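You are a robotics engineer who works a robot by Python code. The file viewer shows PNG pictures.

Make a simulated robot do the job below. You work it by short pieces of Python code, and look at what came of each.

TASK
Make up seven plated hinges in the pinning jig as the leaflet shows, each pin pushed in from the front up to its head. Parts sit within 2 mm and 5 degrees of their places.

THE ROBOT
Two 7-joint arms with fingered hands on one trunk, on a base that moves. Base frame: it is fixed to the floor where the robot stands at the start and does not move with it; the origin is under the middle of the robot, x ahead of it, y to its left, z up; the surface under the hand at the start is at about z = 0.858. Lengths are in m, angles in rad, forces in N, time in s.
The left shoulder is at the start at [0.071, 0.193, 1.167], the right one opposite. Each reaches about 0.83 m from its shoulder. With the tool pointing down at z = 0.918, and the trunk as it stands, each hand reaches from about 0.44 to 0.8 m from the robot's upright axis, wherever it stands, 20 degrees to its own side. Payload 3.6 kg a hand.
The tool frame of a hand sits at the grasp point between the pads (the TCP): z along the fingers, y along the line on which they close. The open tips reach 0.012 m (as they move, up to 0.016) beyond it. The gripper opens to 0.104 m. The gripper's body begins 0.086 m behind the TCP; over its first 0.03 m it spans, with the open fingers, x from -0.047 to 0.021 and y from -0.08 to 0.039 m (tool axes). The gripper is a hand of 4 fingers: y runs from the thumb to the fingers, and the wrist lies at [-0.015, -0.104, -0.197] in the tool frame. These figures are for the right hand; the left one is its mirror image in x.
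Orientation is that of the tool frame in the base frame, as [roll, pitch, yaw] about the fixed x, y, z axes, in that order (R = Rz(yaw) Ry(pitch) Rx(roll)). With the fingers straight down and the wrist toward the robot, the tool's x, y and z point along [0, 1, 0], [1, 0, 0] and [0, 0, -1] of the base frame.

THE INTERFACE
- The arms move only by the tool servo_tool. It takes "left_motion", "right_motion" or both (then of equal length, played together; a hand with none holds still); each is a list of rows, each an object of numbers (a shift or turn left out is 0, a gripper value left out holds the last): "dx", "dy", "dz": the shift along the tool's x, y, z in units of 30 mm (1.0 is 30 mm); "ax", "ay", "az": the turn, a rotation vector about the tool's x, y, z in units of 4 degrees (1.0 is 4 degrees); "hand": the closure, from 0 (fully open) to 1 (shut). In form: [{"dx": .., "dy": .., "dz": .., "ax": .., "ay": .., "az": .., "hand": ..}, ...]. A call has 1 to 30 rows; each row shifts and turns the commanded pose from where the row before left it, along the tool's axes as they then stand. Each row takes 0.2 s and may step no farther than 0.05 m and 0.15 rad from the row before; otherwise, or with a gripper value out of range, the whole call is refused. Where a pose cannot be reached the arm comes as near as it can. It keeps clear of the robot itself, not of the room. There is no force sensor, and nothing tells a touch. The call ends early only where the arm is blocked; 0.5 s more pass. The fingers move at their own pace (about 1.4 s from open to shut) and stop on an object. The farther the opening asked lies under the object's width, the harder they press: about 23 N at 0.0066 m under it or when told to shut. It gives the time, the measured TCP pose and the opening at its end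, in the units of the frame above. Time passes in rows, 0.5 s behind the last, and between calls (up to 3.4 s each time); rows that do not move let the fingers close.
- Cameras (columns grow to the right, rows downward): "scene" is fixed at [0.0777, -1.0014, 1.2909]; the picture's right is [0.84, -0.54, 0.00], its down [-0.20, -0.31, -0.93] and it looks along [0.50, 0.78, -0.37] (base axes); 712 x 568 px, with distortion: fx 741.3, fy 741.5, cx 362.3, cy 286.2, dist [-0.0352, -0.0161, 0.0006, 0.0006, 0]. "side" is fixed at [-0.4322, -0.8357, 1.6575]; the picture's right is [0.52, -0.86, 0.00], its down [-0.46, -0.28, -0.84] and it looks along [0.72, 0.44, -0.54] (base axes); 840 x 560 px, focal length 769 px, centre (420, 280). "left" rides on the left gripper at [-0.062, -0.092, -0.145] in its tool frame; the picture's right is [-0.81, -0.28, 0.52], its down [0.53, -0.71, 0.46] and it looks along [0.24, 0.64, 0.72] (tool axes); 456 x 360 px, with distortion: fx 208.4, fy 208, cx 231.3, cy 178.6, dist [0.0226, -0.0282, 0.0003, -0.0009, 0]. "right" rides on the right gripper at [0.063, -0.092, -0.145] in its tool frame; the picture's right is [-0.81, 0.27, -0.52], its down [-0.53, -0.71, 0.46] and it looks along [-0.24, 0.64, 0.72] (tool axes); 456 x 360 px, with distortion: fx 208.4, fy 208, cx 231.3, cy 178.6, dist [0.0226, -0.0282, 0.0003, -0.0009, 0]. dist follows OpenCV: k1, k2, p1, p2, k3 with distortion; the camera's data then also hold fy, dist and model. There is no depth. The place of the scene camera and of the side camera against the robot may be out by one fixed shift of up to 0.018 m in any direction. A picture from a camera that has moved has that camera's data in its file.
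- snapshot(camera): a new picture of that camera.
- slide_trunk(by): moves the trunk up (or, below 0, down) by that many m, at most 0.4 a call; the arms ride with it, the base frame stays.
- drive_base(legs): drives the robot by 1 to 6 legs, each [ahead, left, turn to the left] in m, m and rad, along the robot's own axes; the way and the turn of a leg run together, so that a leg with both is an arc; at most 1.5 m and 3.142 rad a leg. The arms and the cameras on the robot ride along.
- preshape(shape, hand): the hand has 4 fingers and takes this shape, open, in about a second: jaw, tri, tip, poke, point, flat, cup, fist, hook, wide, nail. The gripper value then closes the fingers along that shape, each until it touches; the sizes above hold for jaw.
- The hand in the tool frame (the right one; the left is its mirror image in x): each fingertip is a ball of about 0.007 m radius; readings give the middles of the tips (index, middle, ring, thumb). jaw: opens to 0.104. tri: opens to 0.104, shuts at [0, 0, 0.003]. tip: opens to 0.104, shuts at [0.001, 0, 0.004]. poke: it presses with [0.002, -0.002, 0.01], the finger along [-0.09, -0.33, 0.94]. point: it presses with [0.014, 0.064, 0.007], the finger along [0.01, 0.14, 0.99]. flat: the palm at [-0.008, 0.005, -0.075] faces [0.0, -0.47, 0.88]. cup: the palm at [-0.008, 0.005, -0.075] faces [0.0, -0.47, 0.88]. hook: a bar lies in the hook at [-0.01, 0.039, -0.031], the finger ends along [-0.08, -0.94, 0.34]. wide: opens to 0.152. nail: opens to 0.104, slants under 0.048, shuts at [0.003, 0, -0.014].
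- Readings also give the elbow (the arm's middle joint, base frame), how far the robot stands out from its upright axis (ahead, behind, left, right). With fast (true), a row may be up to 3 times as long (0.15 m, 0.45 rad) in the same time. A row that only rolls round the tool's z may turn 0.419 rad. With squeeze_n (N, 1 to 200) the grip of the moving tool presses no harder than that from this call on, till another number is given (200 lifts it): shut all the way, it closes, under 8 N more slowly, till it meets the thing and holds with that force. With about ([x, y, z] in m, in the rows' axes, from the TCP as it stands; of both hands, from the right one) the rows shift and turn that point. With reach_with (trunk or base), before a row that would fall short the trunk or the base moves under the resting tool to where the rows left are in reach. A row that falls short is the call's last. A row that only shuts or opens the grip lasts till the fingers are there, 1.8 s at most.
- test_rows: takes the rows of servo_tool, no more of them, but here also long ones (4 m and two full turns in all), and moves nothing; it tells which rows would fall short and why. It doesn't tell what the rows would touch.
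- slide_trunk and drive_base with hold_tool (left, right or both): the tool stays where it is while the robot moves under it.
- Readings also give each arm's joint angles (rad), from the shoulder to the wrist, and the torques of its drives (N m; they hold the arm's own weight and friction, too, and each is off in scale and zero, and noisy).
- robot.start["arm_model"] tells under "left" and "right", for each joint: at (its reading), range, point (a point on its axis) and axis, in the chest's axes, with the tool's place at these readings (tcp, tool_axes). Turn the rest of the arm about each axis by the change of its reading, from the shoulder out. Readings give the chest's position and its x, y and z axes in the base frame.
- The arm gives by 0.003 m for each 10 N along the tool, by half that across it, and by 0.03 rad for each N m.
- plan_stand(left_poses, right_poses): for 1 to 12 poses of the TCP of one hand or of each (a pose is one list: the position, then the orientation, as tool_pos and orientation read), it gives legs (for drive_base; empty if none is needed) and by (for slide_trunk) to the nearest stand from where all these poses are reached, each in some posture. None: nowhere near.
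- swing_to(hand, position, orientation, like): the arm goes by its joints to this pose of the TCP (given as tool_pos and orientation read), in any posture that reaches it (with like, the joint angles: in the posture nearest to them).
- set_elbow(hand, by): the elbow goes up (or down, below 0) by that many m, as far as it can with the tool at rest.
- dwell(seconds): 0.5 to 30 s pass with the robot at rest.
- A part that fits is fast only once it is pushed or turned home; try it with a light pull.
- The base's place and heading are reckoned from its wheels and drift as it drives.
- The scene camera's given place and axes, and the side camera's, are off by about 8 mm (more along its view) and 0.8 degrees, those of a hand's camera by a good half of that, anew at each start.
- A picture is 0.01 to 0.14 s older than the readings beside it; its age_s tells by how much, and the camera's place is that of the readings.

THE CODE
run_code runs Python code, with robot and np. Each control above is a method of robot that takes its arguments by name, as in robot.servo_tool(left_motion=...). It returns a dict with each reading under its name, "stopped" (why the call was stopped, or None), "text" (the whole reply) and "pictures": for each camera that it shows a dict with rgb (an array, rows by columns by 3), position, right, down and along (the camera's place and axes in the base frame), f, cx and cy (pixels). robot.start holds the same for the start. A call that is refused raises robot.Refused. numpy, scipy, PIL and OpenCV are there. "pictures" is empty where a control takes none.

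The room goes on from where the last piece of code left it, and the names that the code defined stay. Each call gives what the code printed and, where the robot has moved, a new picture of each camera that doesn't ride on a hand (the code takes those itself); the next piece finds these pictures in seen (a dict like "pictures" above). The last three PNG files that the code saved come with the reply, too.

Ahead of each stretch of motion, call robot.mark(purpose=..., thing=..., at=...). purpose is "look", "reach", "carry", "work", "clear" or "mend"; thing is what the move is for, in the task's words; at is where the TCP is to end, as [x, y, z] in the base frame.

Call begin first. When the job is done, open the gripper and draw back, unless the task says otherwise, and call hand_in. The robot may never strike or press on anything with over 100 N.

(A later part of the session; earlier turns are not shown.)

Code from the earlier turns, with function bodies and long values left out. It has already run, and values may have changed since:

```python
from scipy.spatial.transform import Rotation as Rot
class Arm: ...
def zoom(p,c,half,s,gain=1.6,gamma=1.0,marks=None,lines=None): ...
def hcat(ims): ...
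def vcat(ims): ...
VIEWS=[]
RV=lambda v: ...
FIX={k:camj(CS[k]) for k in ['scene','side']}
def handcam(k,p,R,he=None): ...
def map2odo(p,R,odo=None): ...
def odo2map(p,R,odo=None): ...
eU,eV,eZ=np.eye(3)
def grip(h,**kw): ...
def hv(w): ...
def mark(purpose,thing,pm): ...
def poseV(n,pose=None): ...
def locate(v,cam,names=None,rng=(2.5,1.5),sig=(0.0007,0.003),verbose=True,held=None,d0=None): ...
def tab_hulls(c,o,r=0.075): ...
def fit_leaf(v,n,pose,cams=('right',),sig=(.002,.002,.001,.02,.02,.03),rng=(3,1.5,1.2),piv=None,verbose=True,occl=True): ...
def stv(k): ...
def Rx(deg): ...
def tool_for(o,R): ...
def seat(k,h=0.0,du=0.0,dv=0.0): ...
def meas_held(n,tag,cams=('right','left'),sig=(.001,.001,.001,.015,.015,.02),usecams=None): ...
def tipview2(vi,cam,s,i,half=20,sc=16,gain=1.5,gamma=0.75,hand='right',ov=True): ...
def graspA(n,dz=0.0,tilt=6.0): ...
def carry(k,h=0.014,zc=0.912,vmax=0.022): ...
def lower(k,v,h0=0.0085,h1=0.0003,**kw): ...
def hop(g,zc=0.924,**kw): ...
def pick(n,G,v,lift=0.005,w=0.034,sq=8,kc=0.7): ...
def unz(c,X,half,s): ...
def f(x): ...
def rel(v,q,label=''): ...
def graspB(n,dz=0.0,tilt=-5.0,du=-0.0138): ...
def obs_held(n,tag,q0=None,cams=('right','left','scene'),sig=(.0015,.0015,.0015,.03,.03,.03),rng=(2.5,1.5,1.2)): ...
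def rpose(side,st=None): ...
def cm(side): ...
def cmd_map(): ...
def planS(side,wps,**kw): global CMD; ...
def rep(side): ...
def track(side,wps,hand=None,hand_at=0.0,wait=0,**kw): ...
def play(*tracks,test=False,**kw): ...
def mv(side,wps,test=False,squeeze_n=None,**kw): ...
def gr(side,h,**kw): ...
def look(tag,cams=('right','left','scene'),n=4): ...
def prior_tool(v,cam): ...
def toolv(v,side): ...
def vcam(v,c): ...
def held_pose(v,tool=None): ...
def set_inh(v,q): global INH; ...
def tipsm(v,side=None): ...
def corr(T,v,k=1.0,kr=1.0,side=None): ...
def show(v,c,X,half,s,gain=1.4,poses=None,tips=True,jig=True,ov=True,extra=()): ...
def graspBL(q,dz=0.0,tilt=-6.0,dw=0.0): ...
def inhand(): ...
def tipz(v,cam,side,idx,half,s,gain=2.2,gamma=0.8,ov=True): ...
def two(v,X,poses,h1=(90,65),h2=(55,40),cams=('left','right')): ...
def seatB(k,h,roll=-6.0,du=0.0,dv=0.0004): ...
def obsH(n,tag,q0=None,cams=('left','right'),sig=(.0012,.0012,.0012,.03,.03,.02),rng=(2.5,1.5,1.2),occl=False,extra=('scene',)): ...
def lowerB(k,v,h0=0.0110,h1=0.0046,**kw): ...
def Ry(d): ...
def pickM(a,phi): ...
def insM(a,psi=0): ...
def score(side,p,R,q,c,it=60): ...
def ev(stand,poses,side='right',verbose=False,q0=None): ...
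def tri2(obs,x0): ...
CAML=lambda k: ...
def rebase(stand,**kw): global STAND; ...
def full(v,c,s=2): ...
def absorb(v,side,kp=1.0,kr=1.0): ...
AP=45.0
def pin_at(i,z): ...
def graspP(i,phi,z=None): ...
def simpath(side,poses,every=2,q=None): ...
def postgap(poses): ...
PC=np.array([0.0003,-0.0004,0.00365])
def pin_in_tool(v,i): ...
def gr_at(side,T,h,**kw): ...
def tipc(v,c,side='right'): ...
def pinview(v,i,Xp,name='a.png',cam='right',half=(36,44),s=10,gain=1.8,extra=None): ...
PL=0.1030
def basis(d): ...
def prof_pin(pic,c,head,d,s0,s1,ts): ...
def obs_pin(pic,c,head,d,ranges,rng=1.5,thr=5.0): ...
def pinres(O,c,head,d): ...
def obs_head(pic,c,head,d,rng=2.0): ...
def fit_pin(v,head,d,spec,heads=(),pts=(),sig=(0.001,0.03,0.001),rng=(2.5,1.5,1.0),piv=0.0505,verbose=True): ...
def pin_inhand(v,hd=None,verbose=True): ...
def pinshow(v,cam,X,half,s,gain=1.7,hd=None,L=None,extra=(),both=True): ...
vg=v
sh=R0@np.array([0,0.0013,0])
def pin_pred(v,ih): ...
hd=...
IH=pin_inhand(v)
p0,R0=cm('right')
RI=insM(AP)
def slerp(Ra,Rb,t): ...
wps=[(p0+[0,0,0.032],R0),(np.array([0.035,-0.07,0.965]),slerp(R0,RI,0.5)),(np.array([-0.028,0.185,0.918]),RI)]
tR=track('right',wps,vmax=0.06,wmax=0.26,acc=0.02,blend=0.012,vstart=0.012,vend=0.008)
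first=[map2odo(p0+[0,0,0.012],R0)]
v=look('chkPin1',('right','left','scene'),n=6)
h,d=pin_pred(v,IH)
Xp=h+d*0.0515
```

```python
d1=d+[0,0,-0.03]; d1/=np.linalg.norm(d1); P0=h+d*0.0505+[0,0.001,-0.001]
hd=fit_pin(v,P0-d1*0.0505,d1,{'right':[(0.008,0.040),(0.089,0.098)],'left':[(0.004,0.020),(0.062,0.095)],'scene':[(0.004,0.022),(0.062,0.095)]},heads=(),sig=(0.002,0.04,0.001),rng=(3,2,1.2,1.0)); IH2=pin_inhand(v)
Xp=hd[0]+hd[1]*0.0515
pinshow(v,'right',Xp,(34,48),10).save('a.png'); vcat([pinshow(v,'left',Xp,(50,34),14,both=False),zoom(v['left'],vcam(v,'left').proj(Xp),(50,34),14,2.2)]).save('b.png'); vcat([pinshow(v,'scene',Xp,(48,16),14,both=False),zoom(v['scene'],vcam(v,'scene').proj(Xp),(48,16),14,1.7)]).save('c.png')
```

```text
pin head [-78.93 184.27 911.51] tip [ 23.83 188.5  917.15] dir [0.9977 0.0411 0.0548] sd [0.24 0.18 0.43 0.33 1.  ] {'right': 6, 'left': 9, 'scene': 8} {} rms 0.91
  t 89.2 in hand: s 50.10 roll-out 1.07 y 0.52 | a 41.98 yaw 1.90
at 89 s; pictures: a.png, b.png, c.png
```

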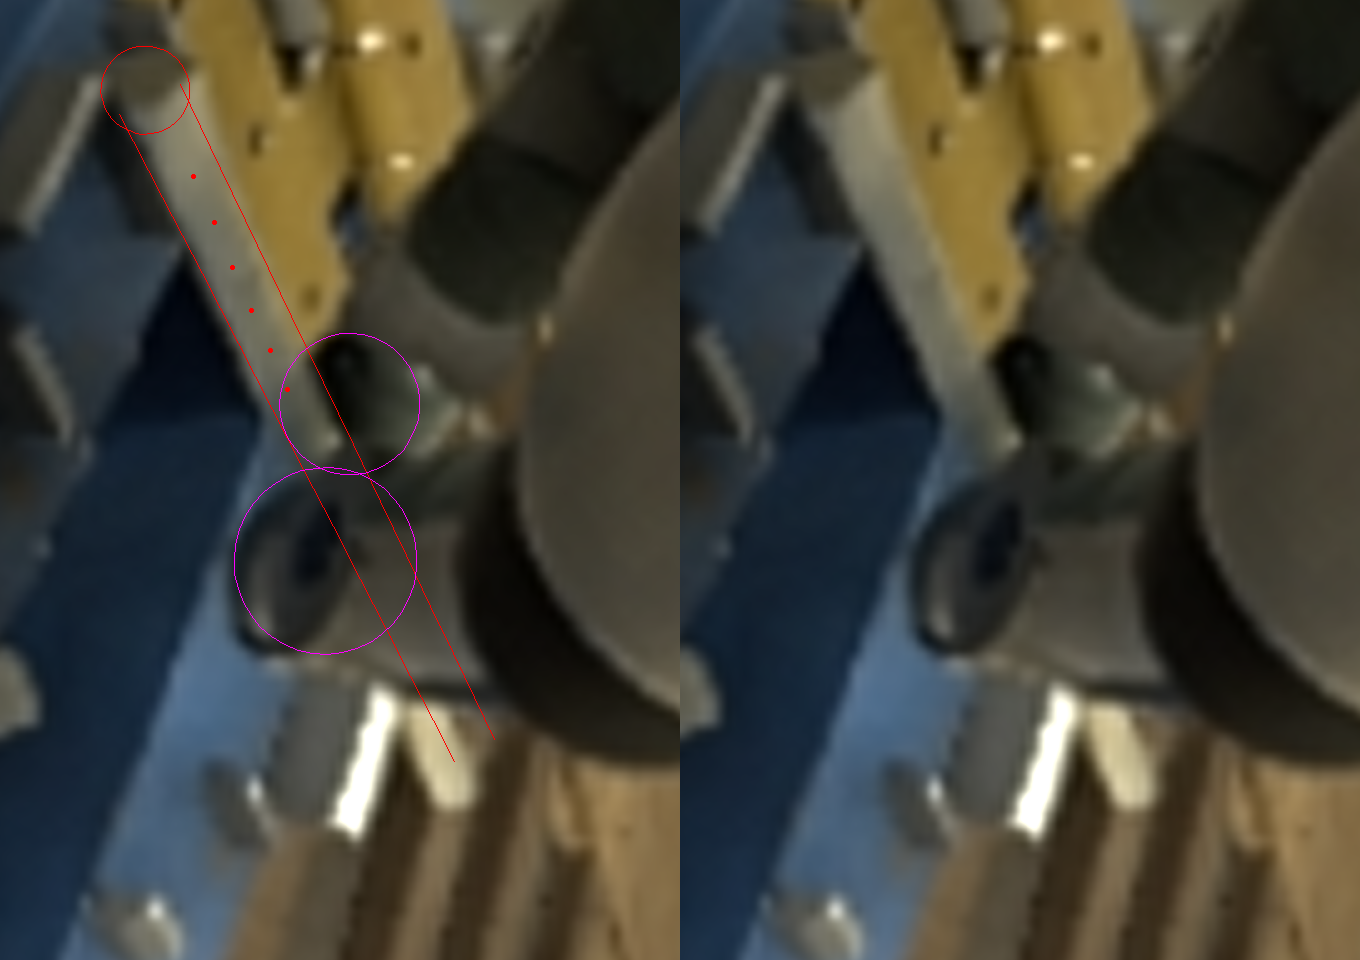

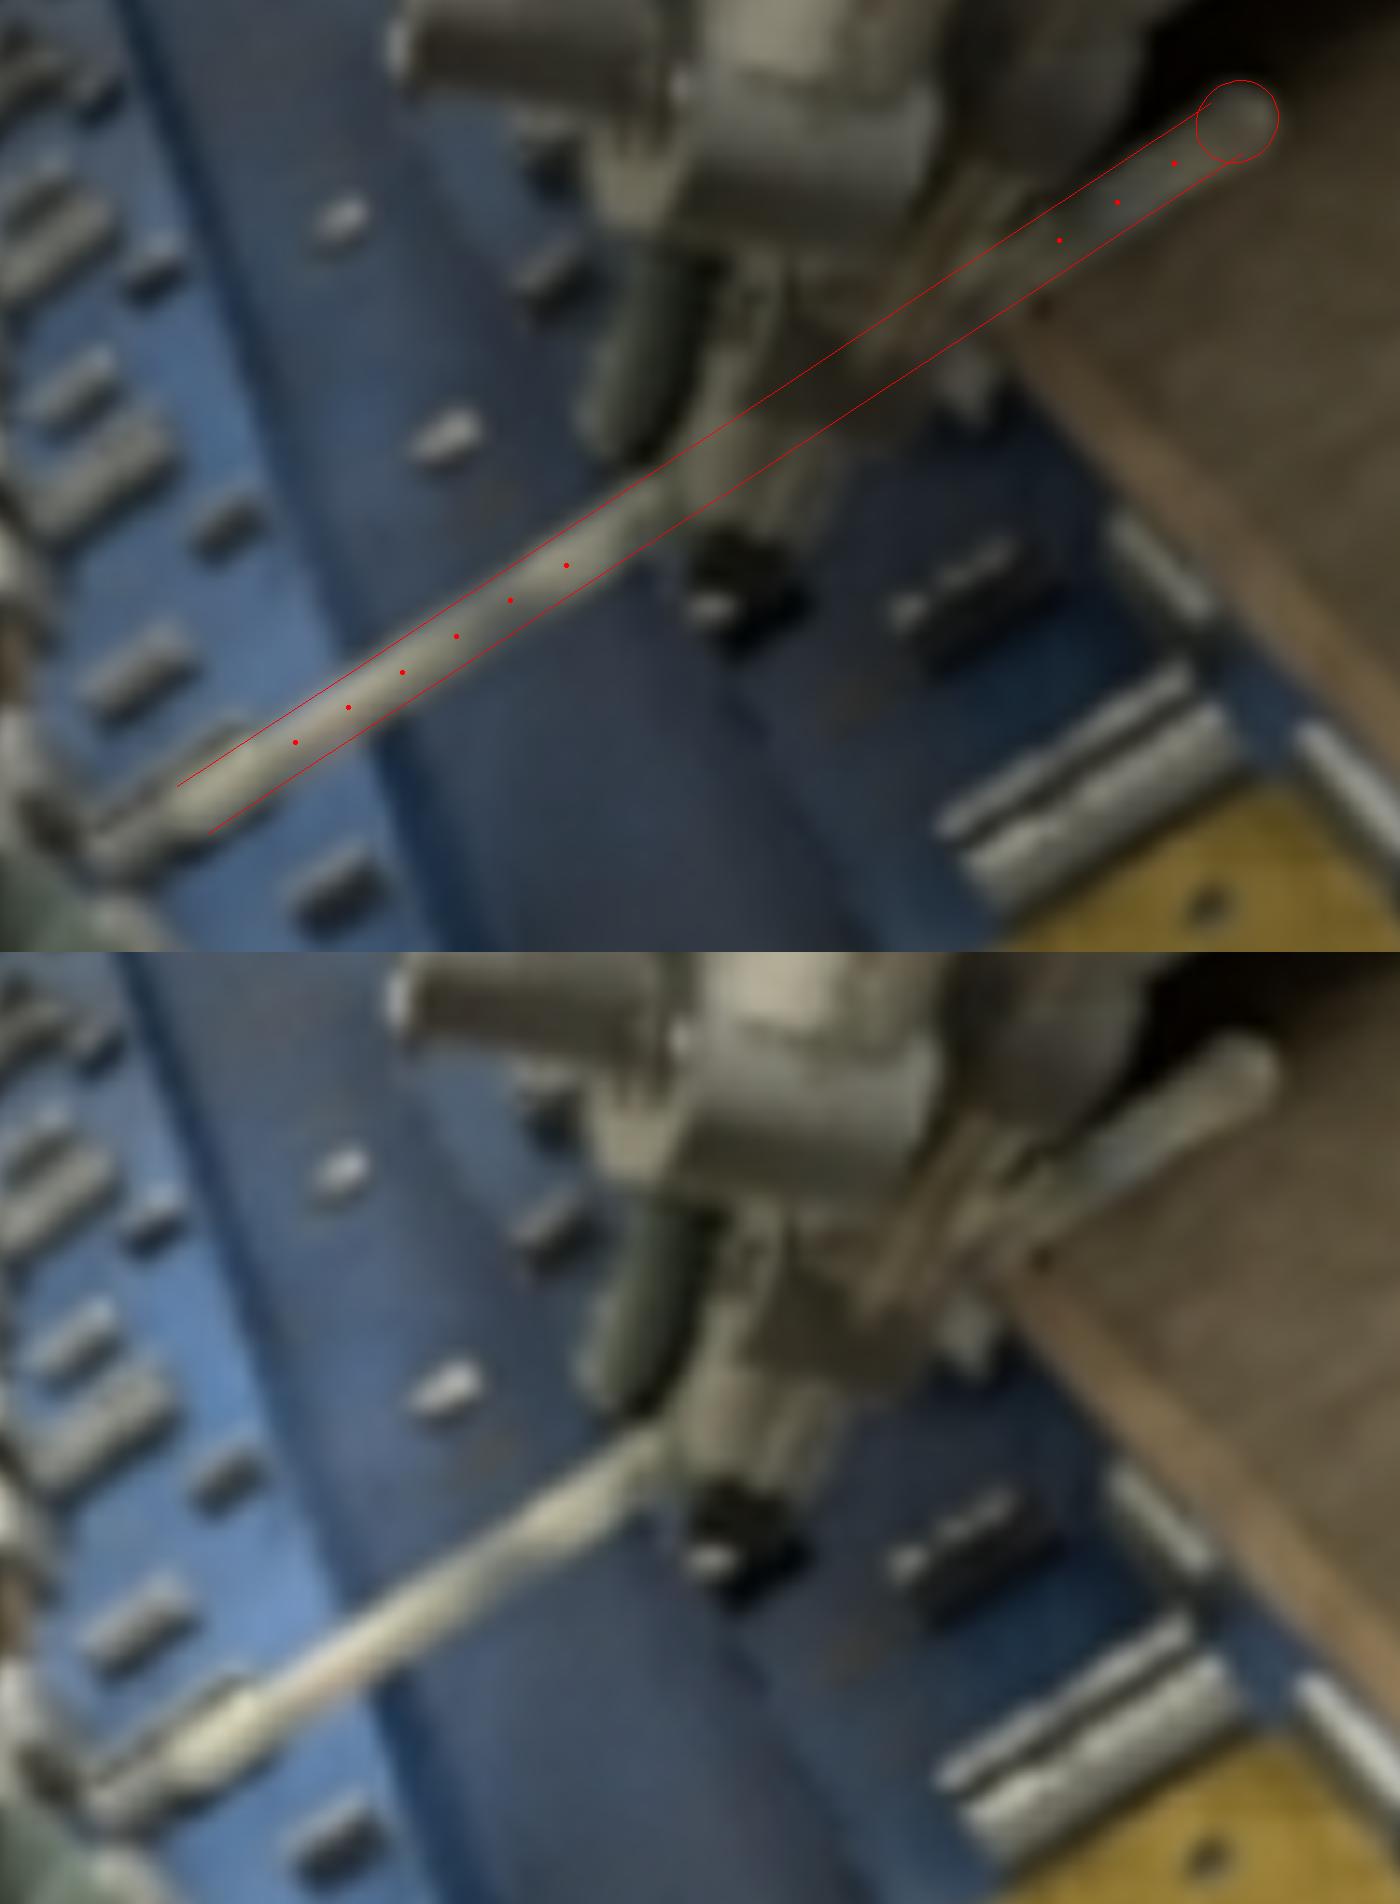

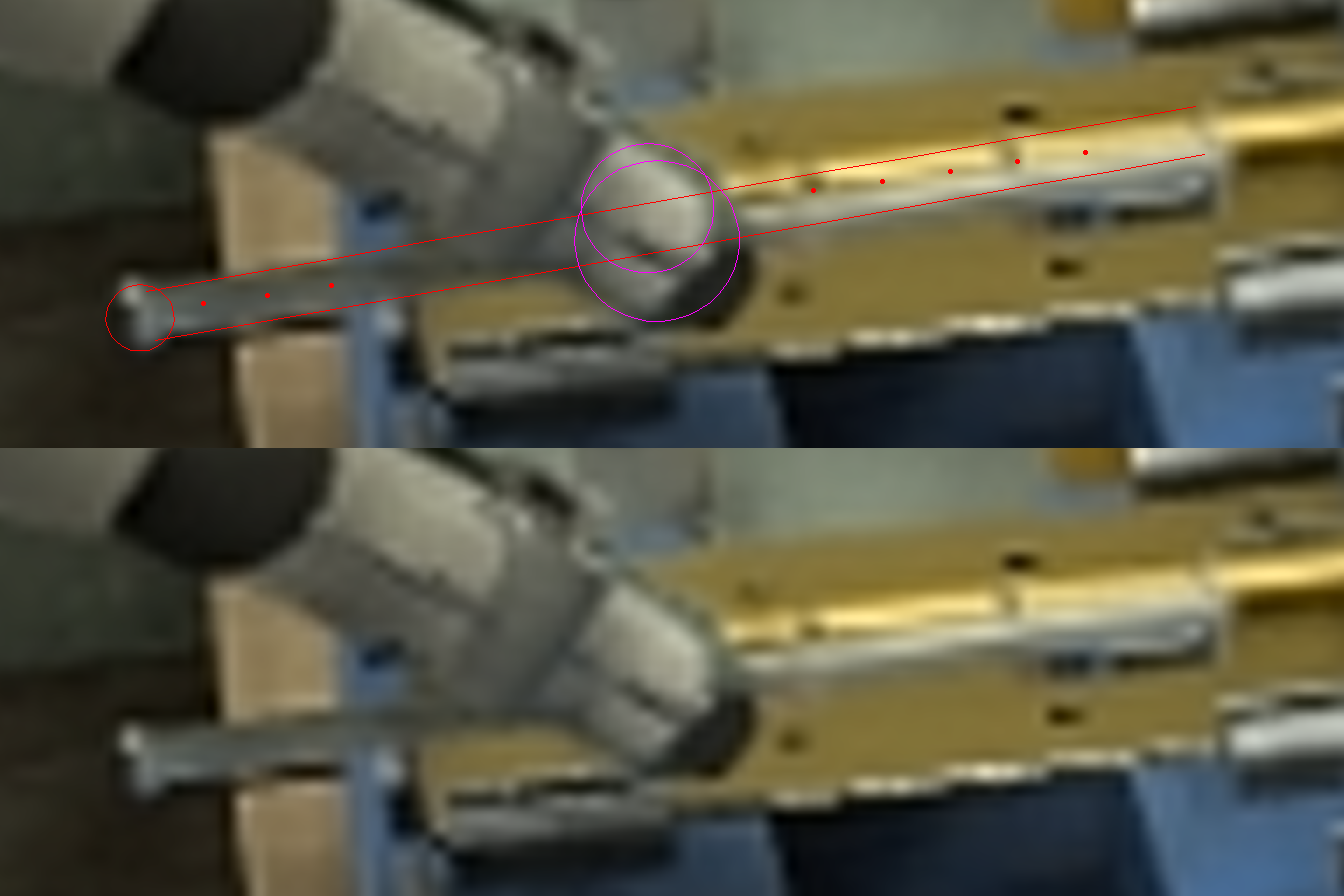

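```python
cr,cl=vcam(v,'right'),vcam(v,'left'); ur_=unz(cr,Xp,(34,48),10); ul_=unz(cl,Xp,(50,34),14); us_=unz(FIX['scene'],Xp,(48,16),14)
tip,e=tri2([(cr,ur_(457,803)),(cl,ul_(180,817))],Xp); hh,e2=tri2([(cr,ur_(148,80)),(cl,ul_(1262,105)),(FIX['scene'],us_(128,316))],Xp)
print(tip,e,hh,e2,np.linalg.norm(tip-hh))
d1=(tip-hh)/np.linalg.norm(tip-hh); PL=float(np.linalg.norm(tip-hh))
hd=fit_pin(v,hh,d1,{'right':[(0.008,0.040),(0.089,0.098)],'left':[(0.004,0.020),(0.062,0.095)],'scene':[(0.004,0.022),(0.062,0.095)]},heads=(),sig=(0.001,0.02,0.0005),rng=(1.2,1.0)); IH2=pin_inhand(v)
pinshow(v,'right',Xp,(34,48),10).save('a.png'); vcat([pinshow(v,'left',Xp,(50,34),14,both=False),pinshow(v,'scene',Xp,(48,16),14,both=False)]).save('b.png')
hcat([zoom(v['right'],cr.proj(tip),(10,10),30,1.5),zoom(v['left'],cl.proj(tip),(10,10),30,1.8),]).save('c.png')
```

```text
[0.02651599 0.18393999 0.91550842] 0.4550263794984062 [-0.07938364  0.18427413  0.91204778] 0.8241452879918256 0.10595668485633475
pin head [-79.38 185.1  911.89] tip [ 26.52 184.97 915.46] dir [ 0.9994 -0.0012  0.0336] sd [0.24 0.14 0.4  0.25 0.5 ] {'right': 7, 'left': 8, 'scene': 8} {} rms 0.77
  t 89.2 in hand: s 50.47 roll-out 1.73 y -0.78 | a 43.20 yaw -0.52
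at 89 s; pictures: a.png, b.png, c.png
```

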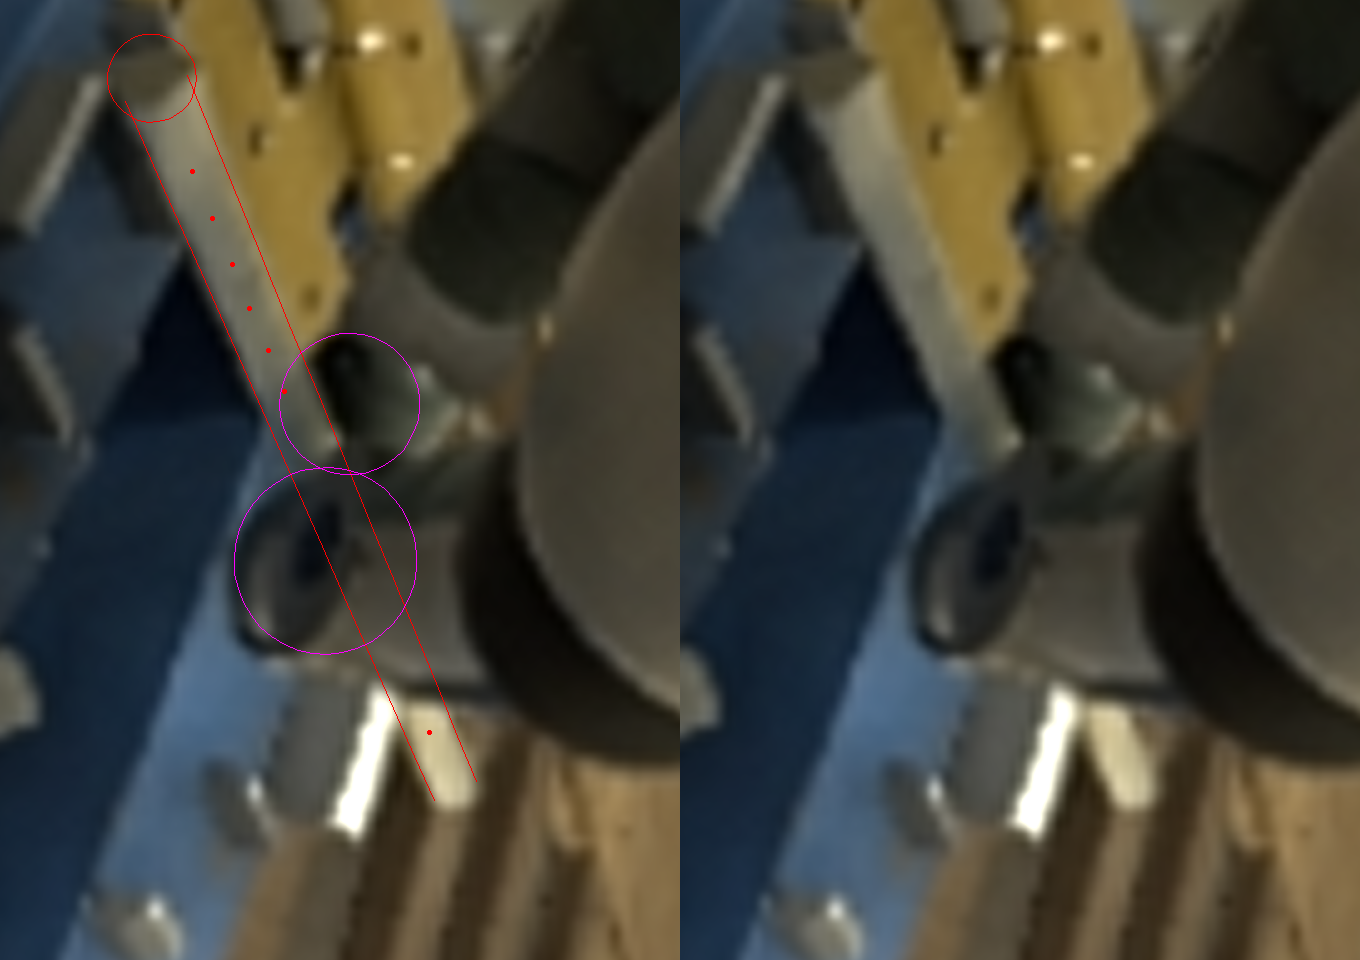

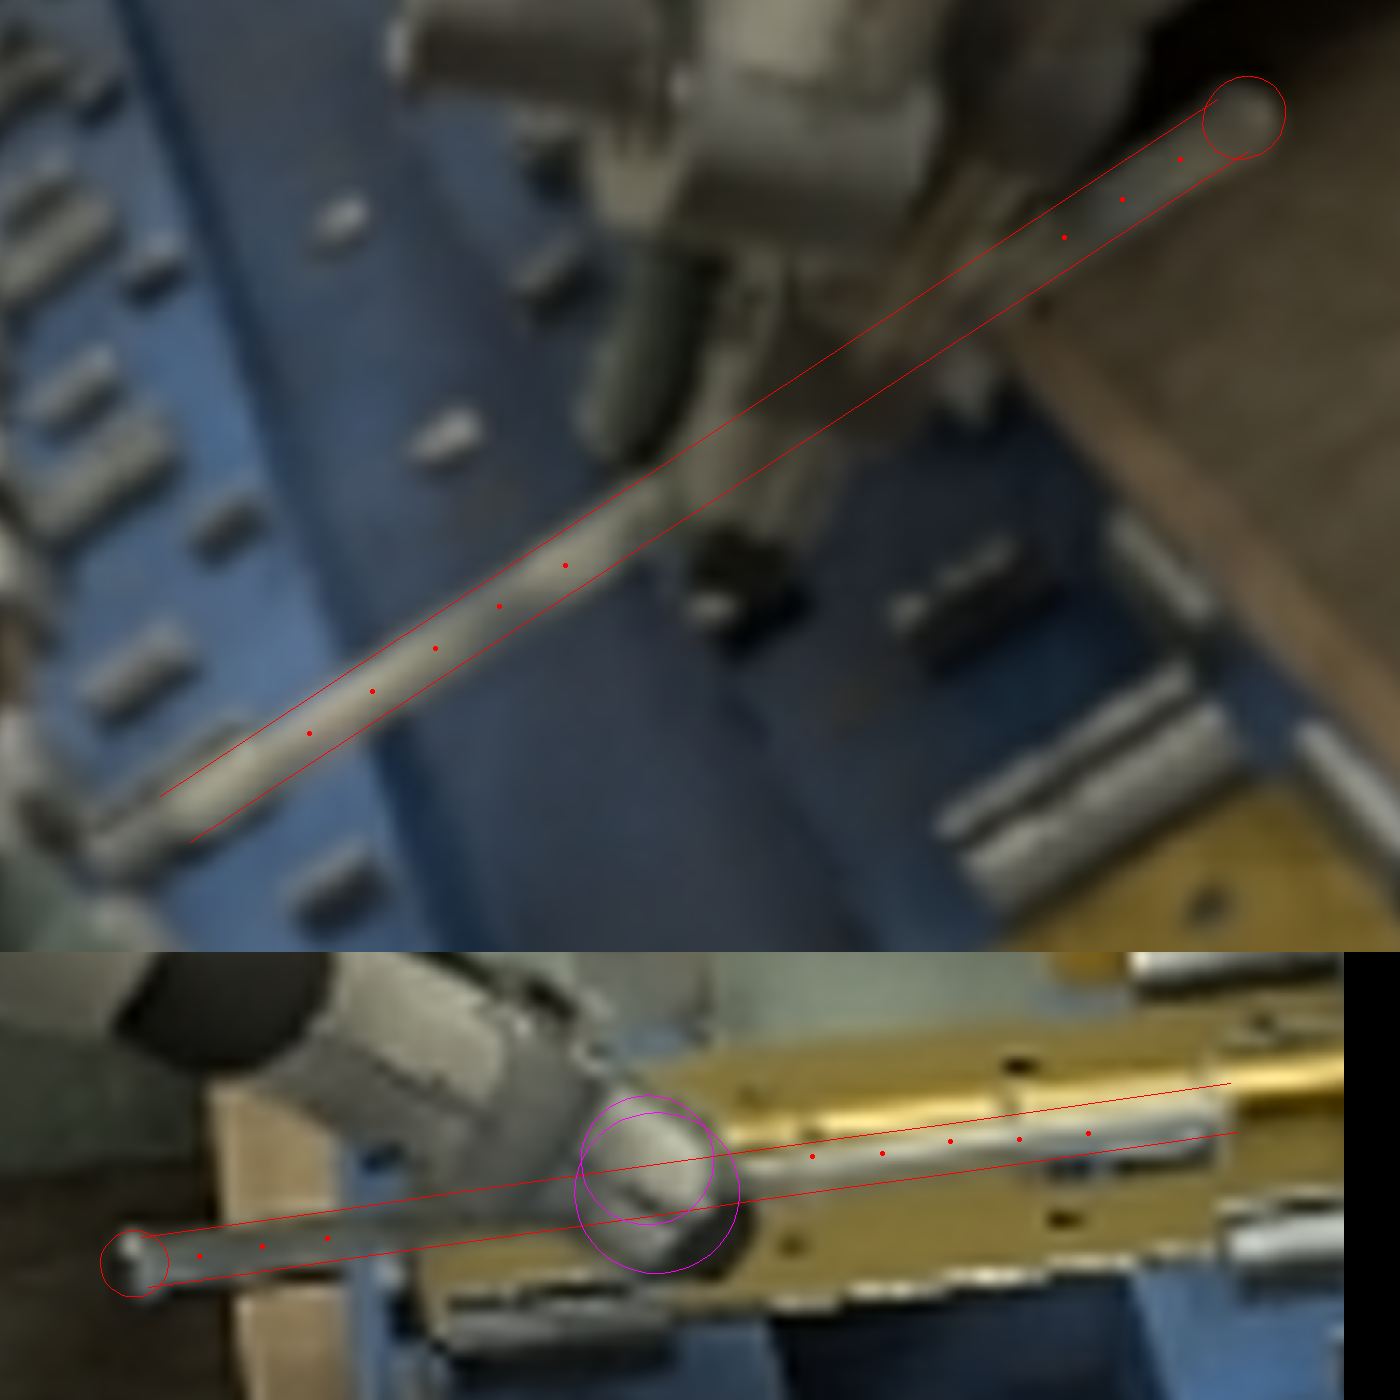

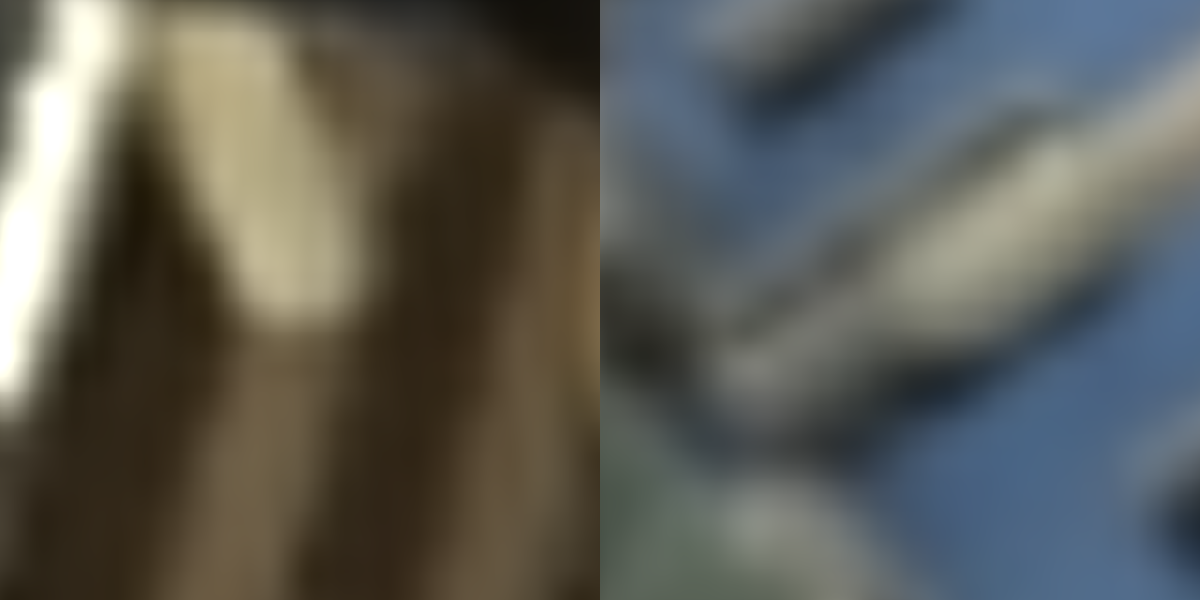

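```python
PL=0.1047
absorb(v,'right',1.0,0.8); vchk=v
def tool_for_pin(ih,X,s,d=eU,R0=None):
    # tool pose, nearest to R0, that puts the pin point s at X with the pin along d
    R0=RI if R0 is None else R0; a=R0@ih[1]; ax=np.cross(a,d); R=RV(ax/ (np.linalg.norm(ax)+1e-12)*np.arcsin(np.linalg.norm(ax)))@R0
    return np.array(X,float)-R@(ih[0]+s*ih[1]),R
T=tool_for_pin(IH2,[0.001,stv(2),0.8905],0.0505); p0,R0=cm('right')
mark('mend','hinge pin creeping in the fingers',T[0])
mv('right',[(T[0]+[0,0,0.012],T[1]),T],vmax=0.025,acc=0.02,blend=0.005,vstart=0.012,vend=0.006)
v=look('chk2Pin1',('right','left','scene'),n=6); locate(v,'right',rng=(4,2,1.5),sig=(0.002,0.006)); locate(v,'left',sig=(0.001,0.004))
h,d=pin_pred(v,IH2)
hd=fit_pin(v,h,d,{'right':[(0.008,0.040),(0.090,0.101)],'left':[(0.004,0.020),(0.064,0.095)],'scene':[(0.004,0.018),(0.064,0.1)]},heads=(),sig=(0.001,0.02,0.0005),rng=(2,1.2,1.0)); IH3=pin_inhand(v)
Xp=hd[0]+hd[1]*0.052
pinshow(v,'right',Xp,(34,48),10).save('a.png'); vcat([pinshow(v,'left',Xp,(50,34),14,both=False),pinshow(v,'scene',Xp,(48,16),14,both=False)]).save('b.png')
def handcrop(w,half=(17,24),s=10,gain=2.2):
    c0=handcam('right',np.zeros(3),np.eye(3)); q=c0.proj(PC); g=60/np.mean(w['right']['flt'][int(q[1])-20:int(q[1])+20,int(q[0])-15:int(q[0])+15])
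    return zoom(w['right'],q,half,s,g*1.6,lines=[(np.array([q+[-20,k],q+[20,k]]),(255,0,0)) for k in(-10,0,10)]+[(np.array([q+[k,-30],q+[k,30]]),(255,0,0)) for k in(-10,0,10)])
hcat([handcrop(w) for w in VIEWS[-4:]]).save('c.png')
```

```text
right t 90.2 tcp [  0.5 168.8 894.3] meas-cmd mm [ 1.8 -6.9 -0.8] mrad [ -2.1   0.3 -14.4] width 0.0 elbow [-0.17 -0.19  1.19]
   q [2.18, 0.22, -2.09, 1.78, 0.4, -0.6, 0.56] tips [[2.1, 6.0, 5.1], [-7.7, -3.1, -53.4], [0.1, -9.8, 3.2]]
right seen-prior mm [-0.15 -0.18 -1.39] mrad [ 2.8  1.1 -2.7] sd [0.26 0.16 0.16 1.36 1.1  1.32] n 342 89 rms 0.62
left seen-prior mm [-0.25 -0.16 -0.53] mrad [ 1.7 -1.6 -2. ] sd [0.13 0.23 0.32 1.79 1.09 0.97] n 267 281 rms 1.01
pin head [-49.65 174.78 888.3 ] tip [ 55.04 173.62 888.86] dir [ 0.9999 -0.0111  0.0054] sd [0.31 0.13 0.54 0.23 0.5 ] {'right': 7, 'left': 7, 'scene': 7} {} rms 0.69
  t 90.2 in hand: s 50.48 roll-out 2.27 y -0.85 | a 42.83 yaw -1.00
at 90 s; pictures: scene, side, a.png, b.png, c.png
```

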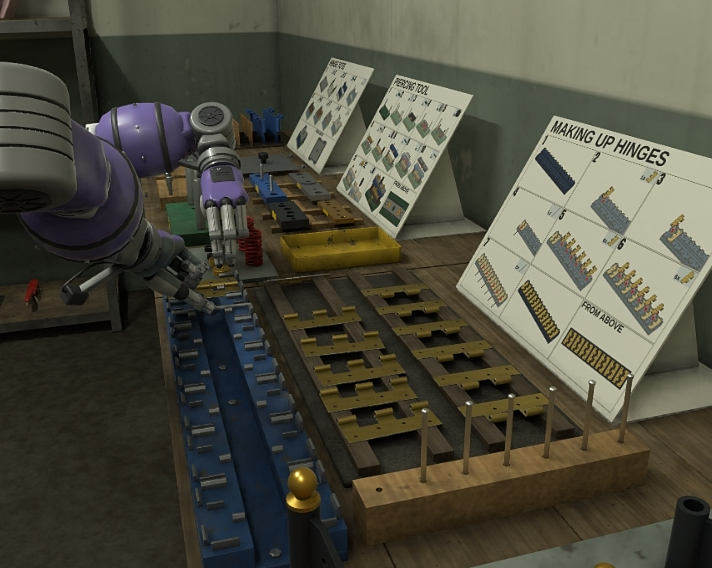

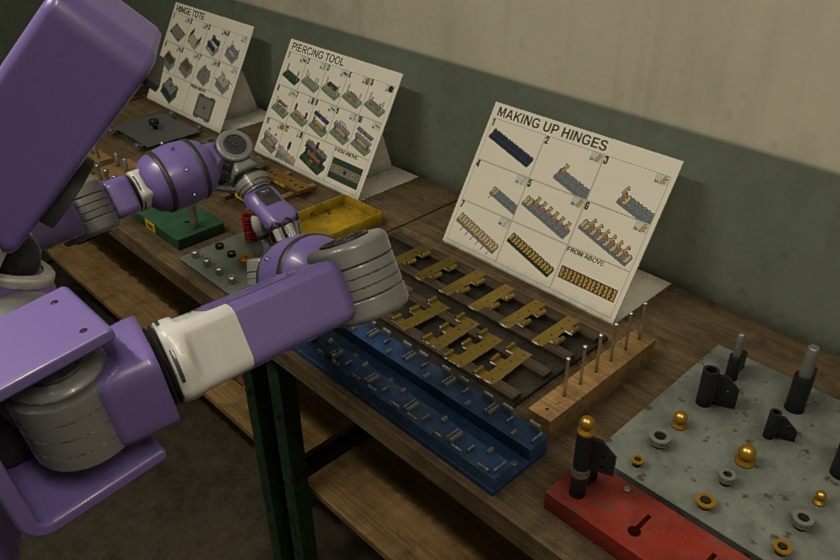

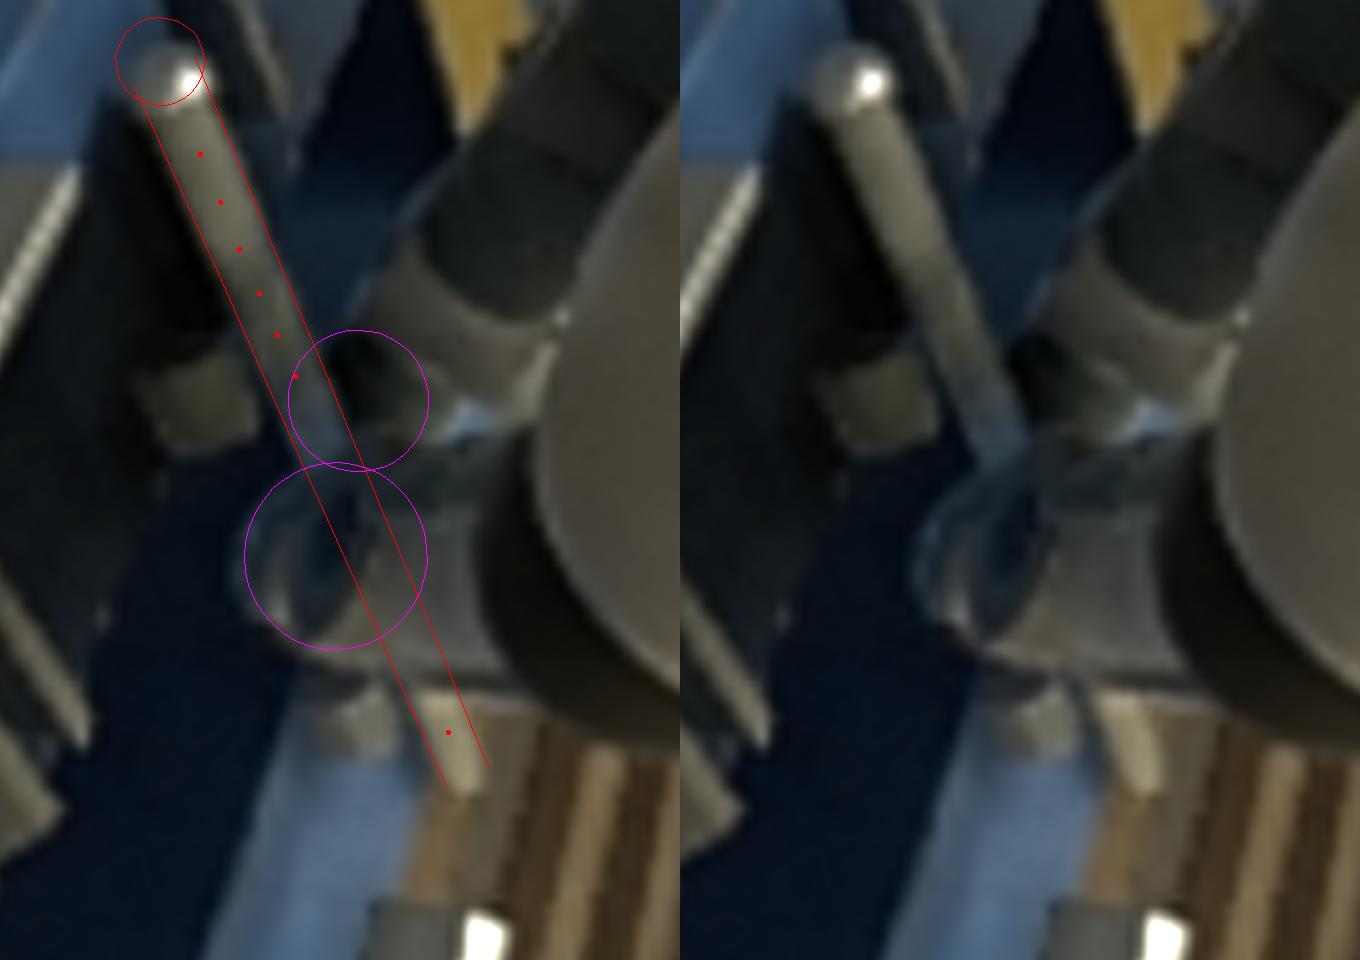

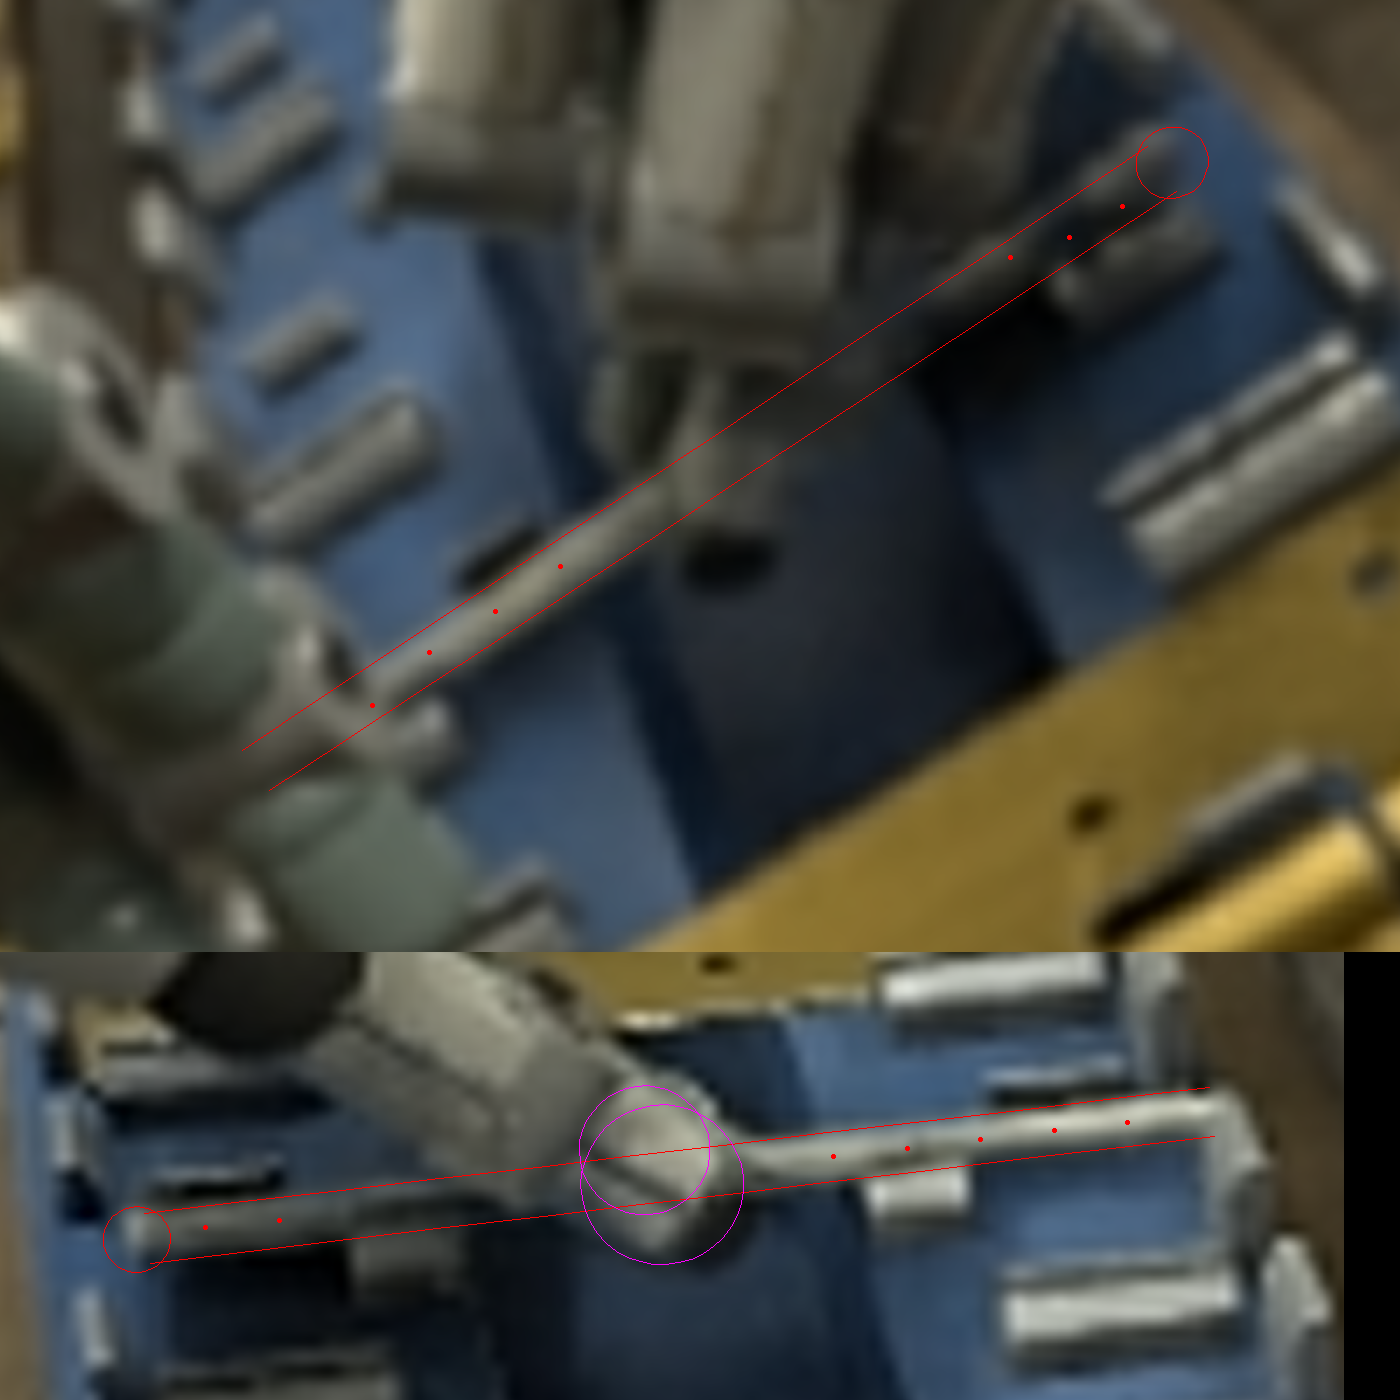

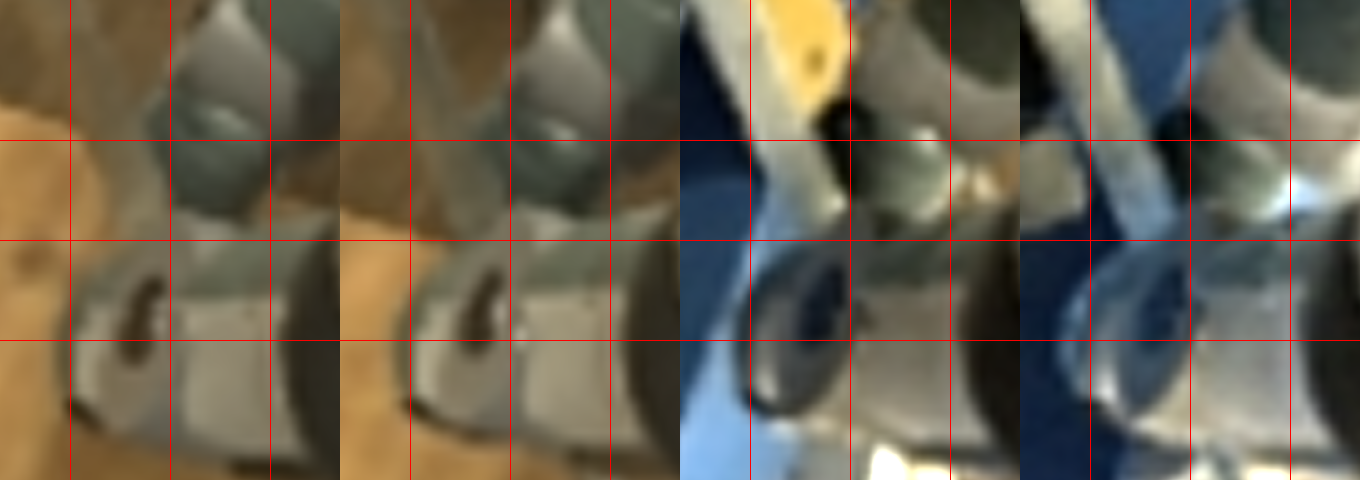

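```python
cr,cl=vcam(v,'right'),vcam(v,'left'); ur_=unz(cr,Xp,(34,48),10); ul_=unz(cl,Xp,(50,34),14); us_=unz(FIX['scene'],Xp,(48,16),14)
hh,e2=tri2([(cr,ur_(168,80)),(cl,ul_(1160,148)),(FIX['scene'],us_(135,1237-952))],Xp); print(hh,e2)
d1=hd[0]+PL*hd[1]-hh; d1/=np.linalg.norm(d1)
hd=fit_pin(v,hh-0.0008*d1,d1,{'right':[(0.008,0.040),(0.090,0.101)],'left':[(0.064,0.085)],'scene':[(0.004,0.018),(0.064,0.1)]},heads=('right',),pts=[('left',0.0008,ul_(1160,148)),('scene',0.0008,us_(135,1237-952))],sig=(0.001,0.02,0.001),rng=(1.2,1.0)); IH3=pin_inhand(v)
absorb(v,'right',1.0,0.8); p0,R0=cm('right'); pc=p0+R0@PC; print(pc)
T=(p0+[0,0,0.8858-pc[2]],R0)
mv('right',[T],vmax=0.004,vstart=0.003,vend=0.002)
v=look('pressPin1',('right','left','scene'),n=6); locate(v,'right',rng=(3,1.5),sig=(0.001,0.004)); locate(v,'left',sig=(0.001,0.004),verbose=False)
h=hd[0].copy(); h[2]=0.88706; d=hd[1].copy(); d[2]=-0.0076
SPEC={'right':[(0.008,0.040),(0.090,0.101)],'left':[(0.064,0.085)],'scene':[(0.004,0.018),(0.064,0.1)]}
hd=fit_pin(v,h,d,SPEC,heads=('right',),sig=(0.001,0.02,0.001),rng=(1.5,1.0)); IH4=pin_inhand(v)
Xp=hd[0]+hd[1]*0.052
pinshow(v,'right',Xp,(34,48),10).save('a.png'); vcat([pinshow(v,'left',Xp,(50,34),14,both=False),pinshow(v,'scene',Xp,(48,16),14,both=False)]).save('b.png')
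```

```text
[-0.04857701  0.17309285  0.88944278] 0.18194062254619325
pin head [-49.35 173.2  889.49] tip [ 55.35 173.94 888.5 ] dir [ 0.9999  0.0071 -0.0094] sd [0.28 0.13 0.39 0.2  0.28] {'right': 7, 'left': 3, 'scene': 7} {'right': np.float32(0.64)} rms 0.45
  t 90.2 in hand: s 50.17 roll-out 1.82 y -1.51 | a 43.68 yaw 0.04
[0.00082395 0.17506598 0.89084386]
right t 90.8 tcp [ -0.2 171.5 891.2] meas-cmd mm [ 1.2 -4.   2.6] mrad [ -4.4  -0.5 -12.2] width 0.0 elbow [-0.17 -0.19  1.19]
   q [2.17, 0.21, -2.08, 1.78, 0.39, -0.6, 0.56] tips [[2.1, 6.0, 5.1], [-7.7, -3.1, -53.4], [0.1, -9.8, 3.2]]
right seen-prior mm [0.06 1.16 1.94] mrad [-0.  -0.5 -1.3] sd [0.25 0.15 0.15 1.33 1.07 1.28] n 318 79 rms 0.68
pin head [-49.35 173.78 887.73] tip [ 55.34 174.83 886.39] dir [ 0.9999  0.01   -0.0129] sd [0.47 0.14 0.91 0.25 1.  ] {'right': 7, 'left': 3, 'scene': 7} {'right': None} rms 0.46
  t 90.8 in hand: s 50.25 roll-out 0.65 y -1.94 | a 43.92 yaw 0.25
at 91 s; pictures: scene, side, a.png, b.png
```

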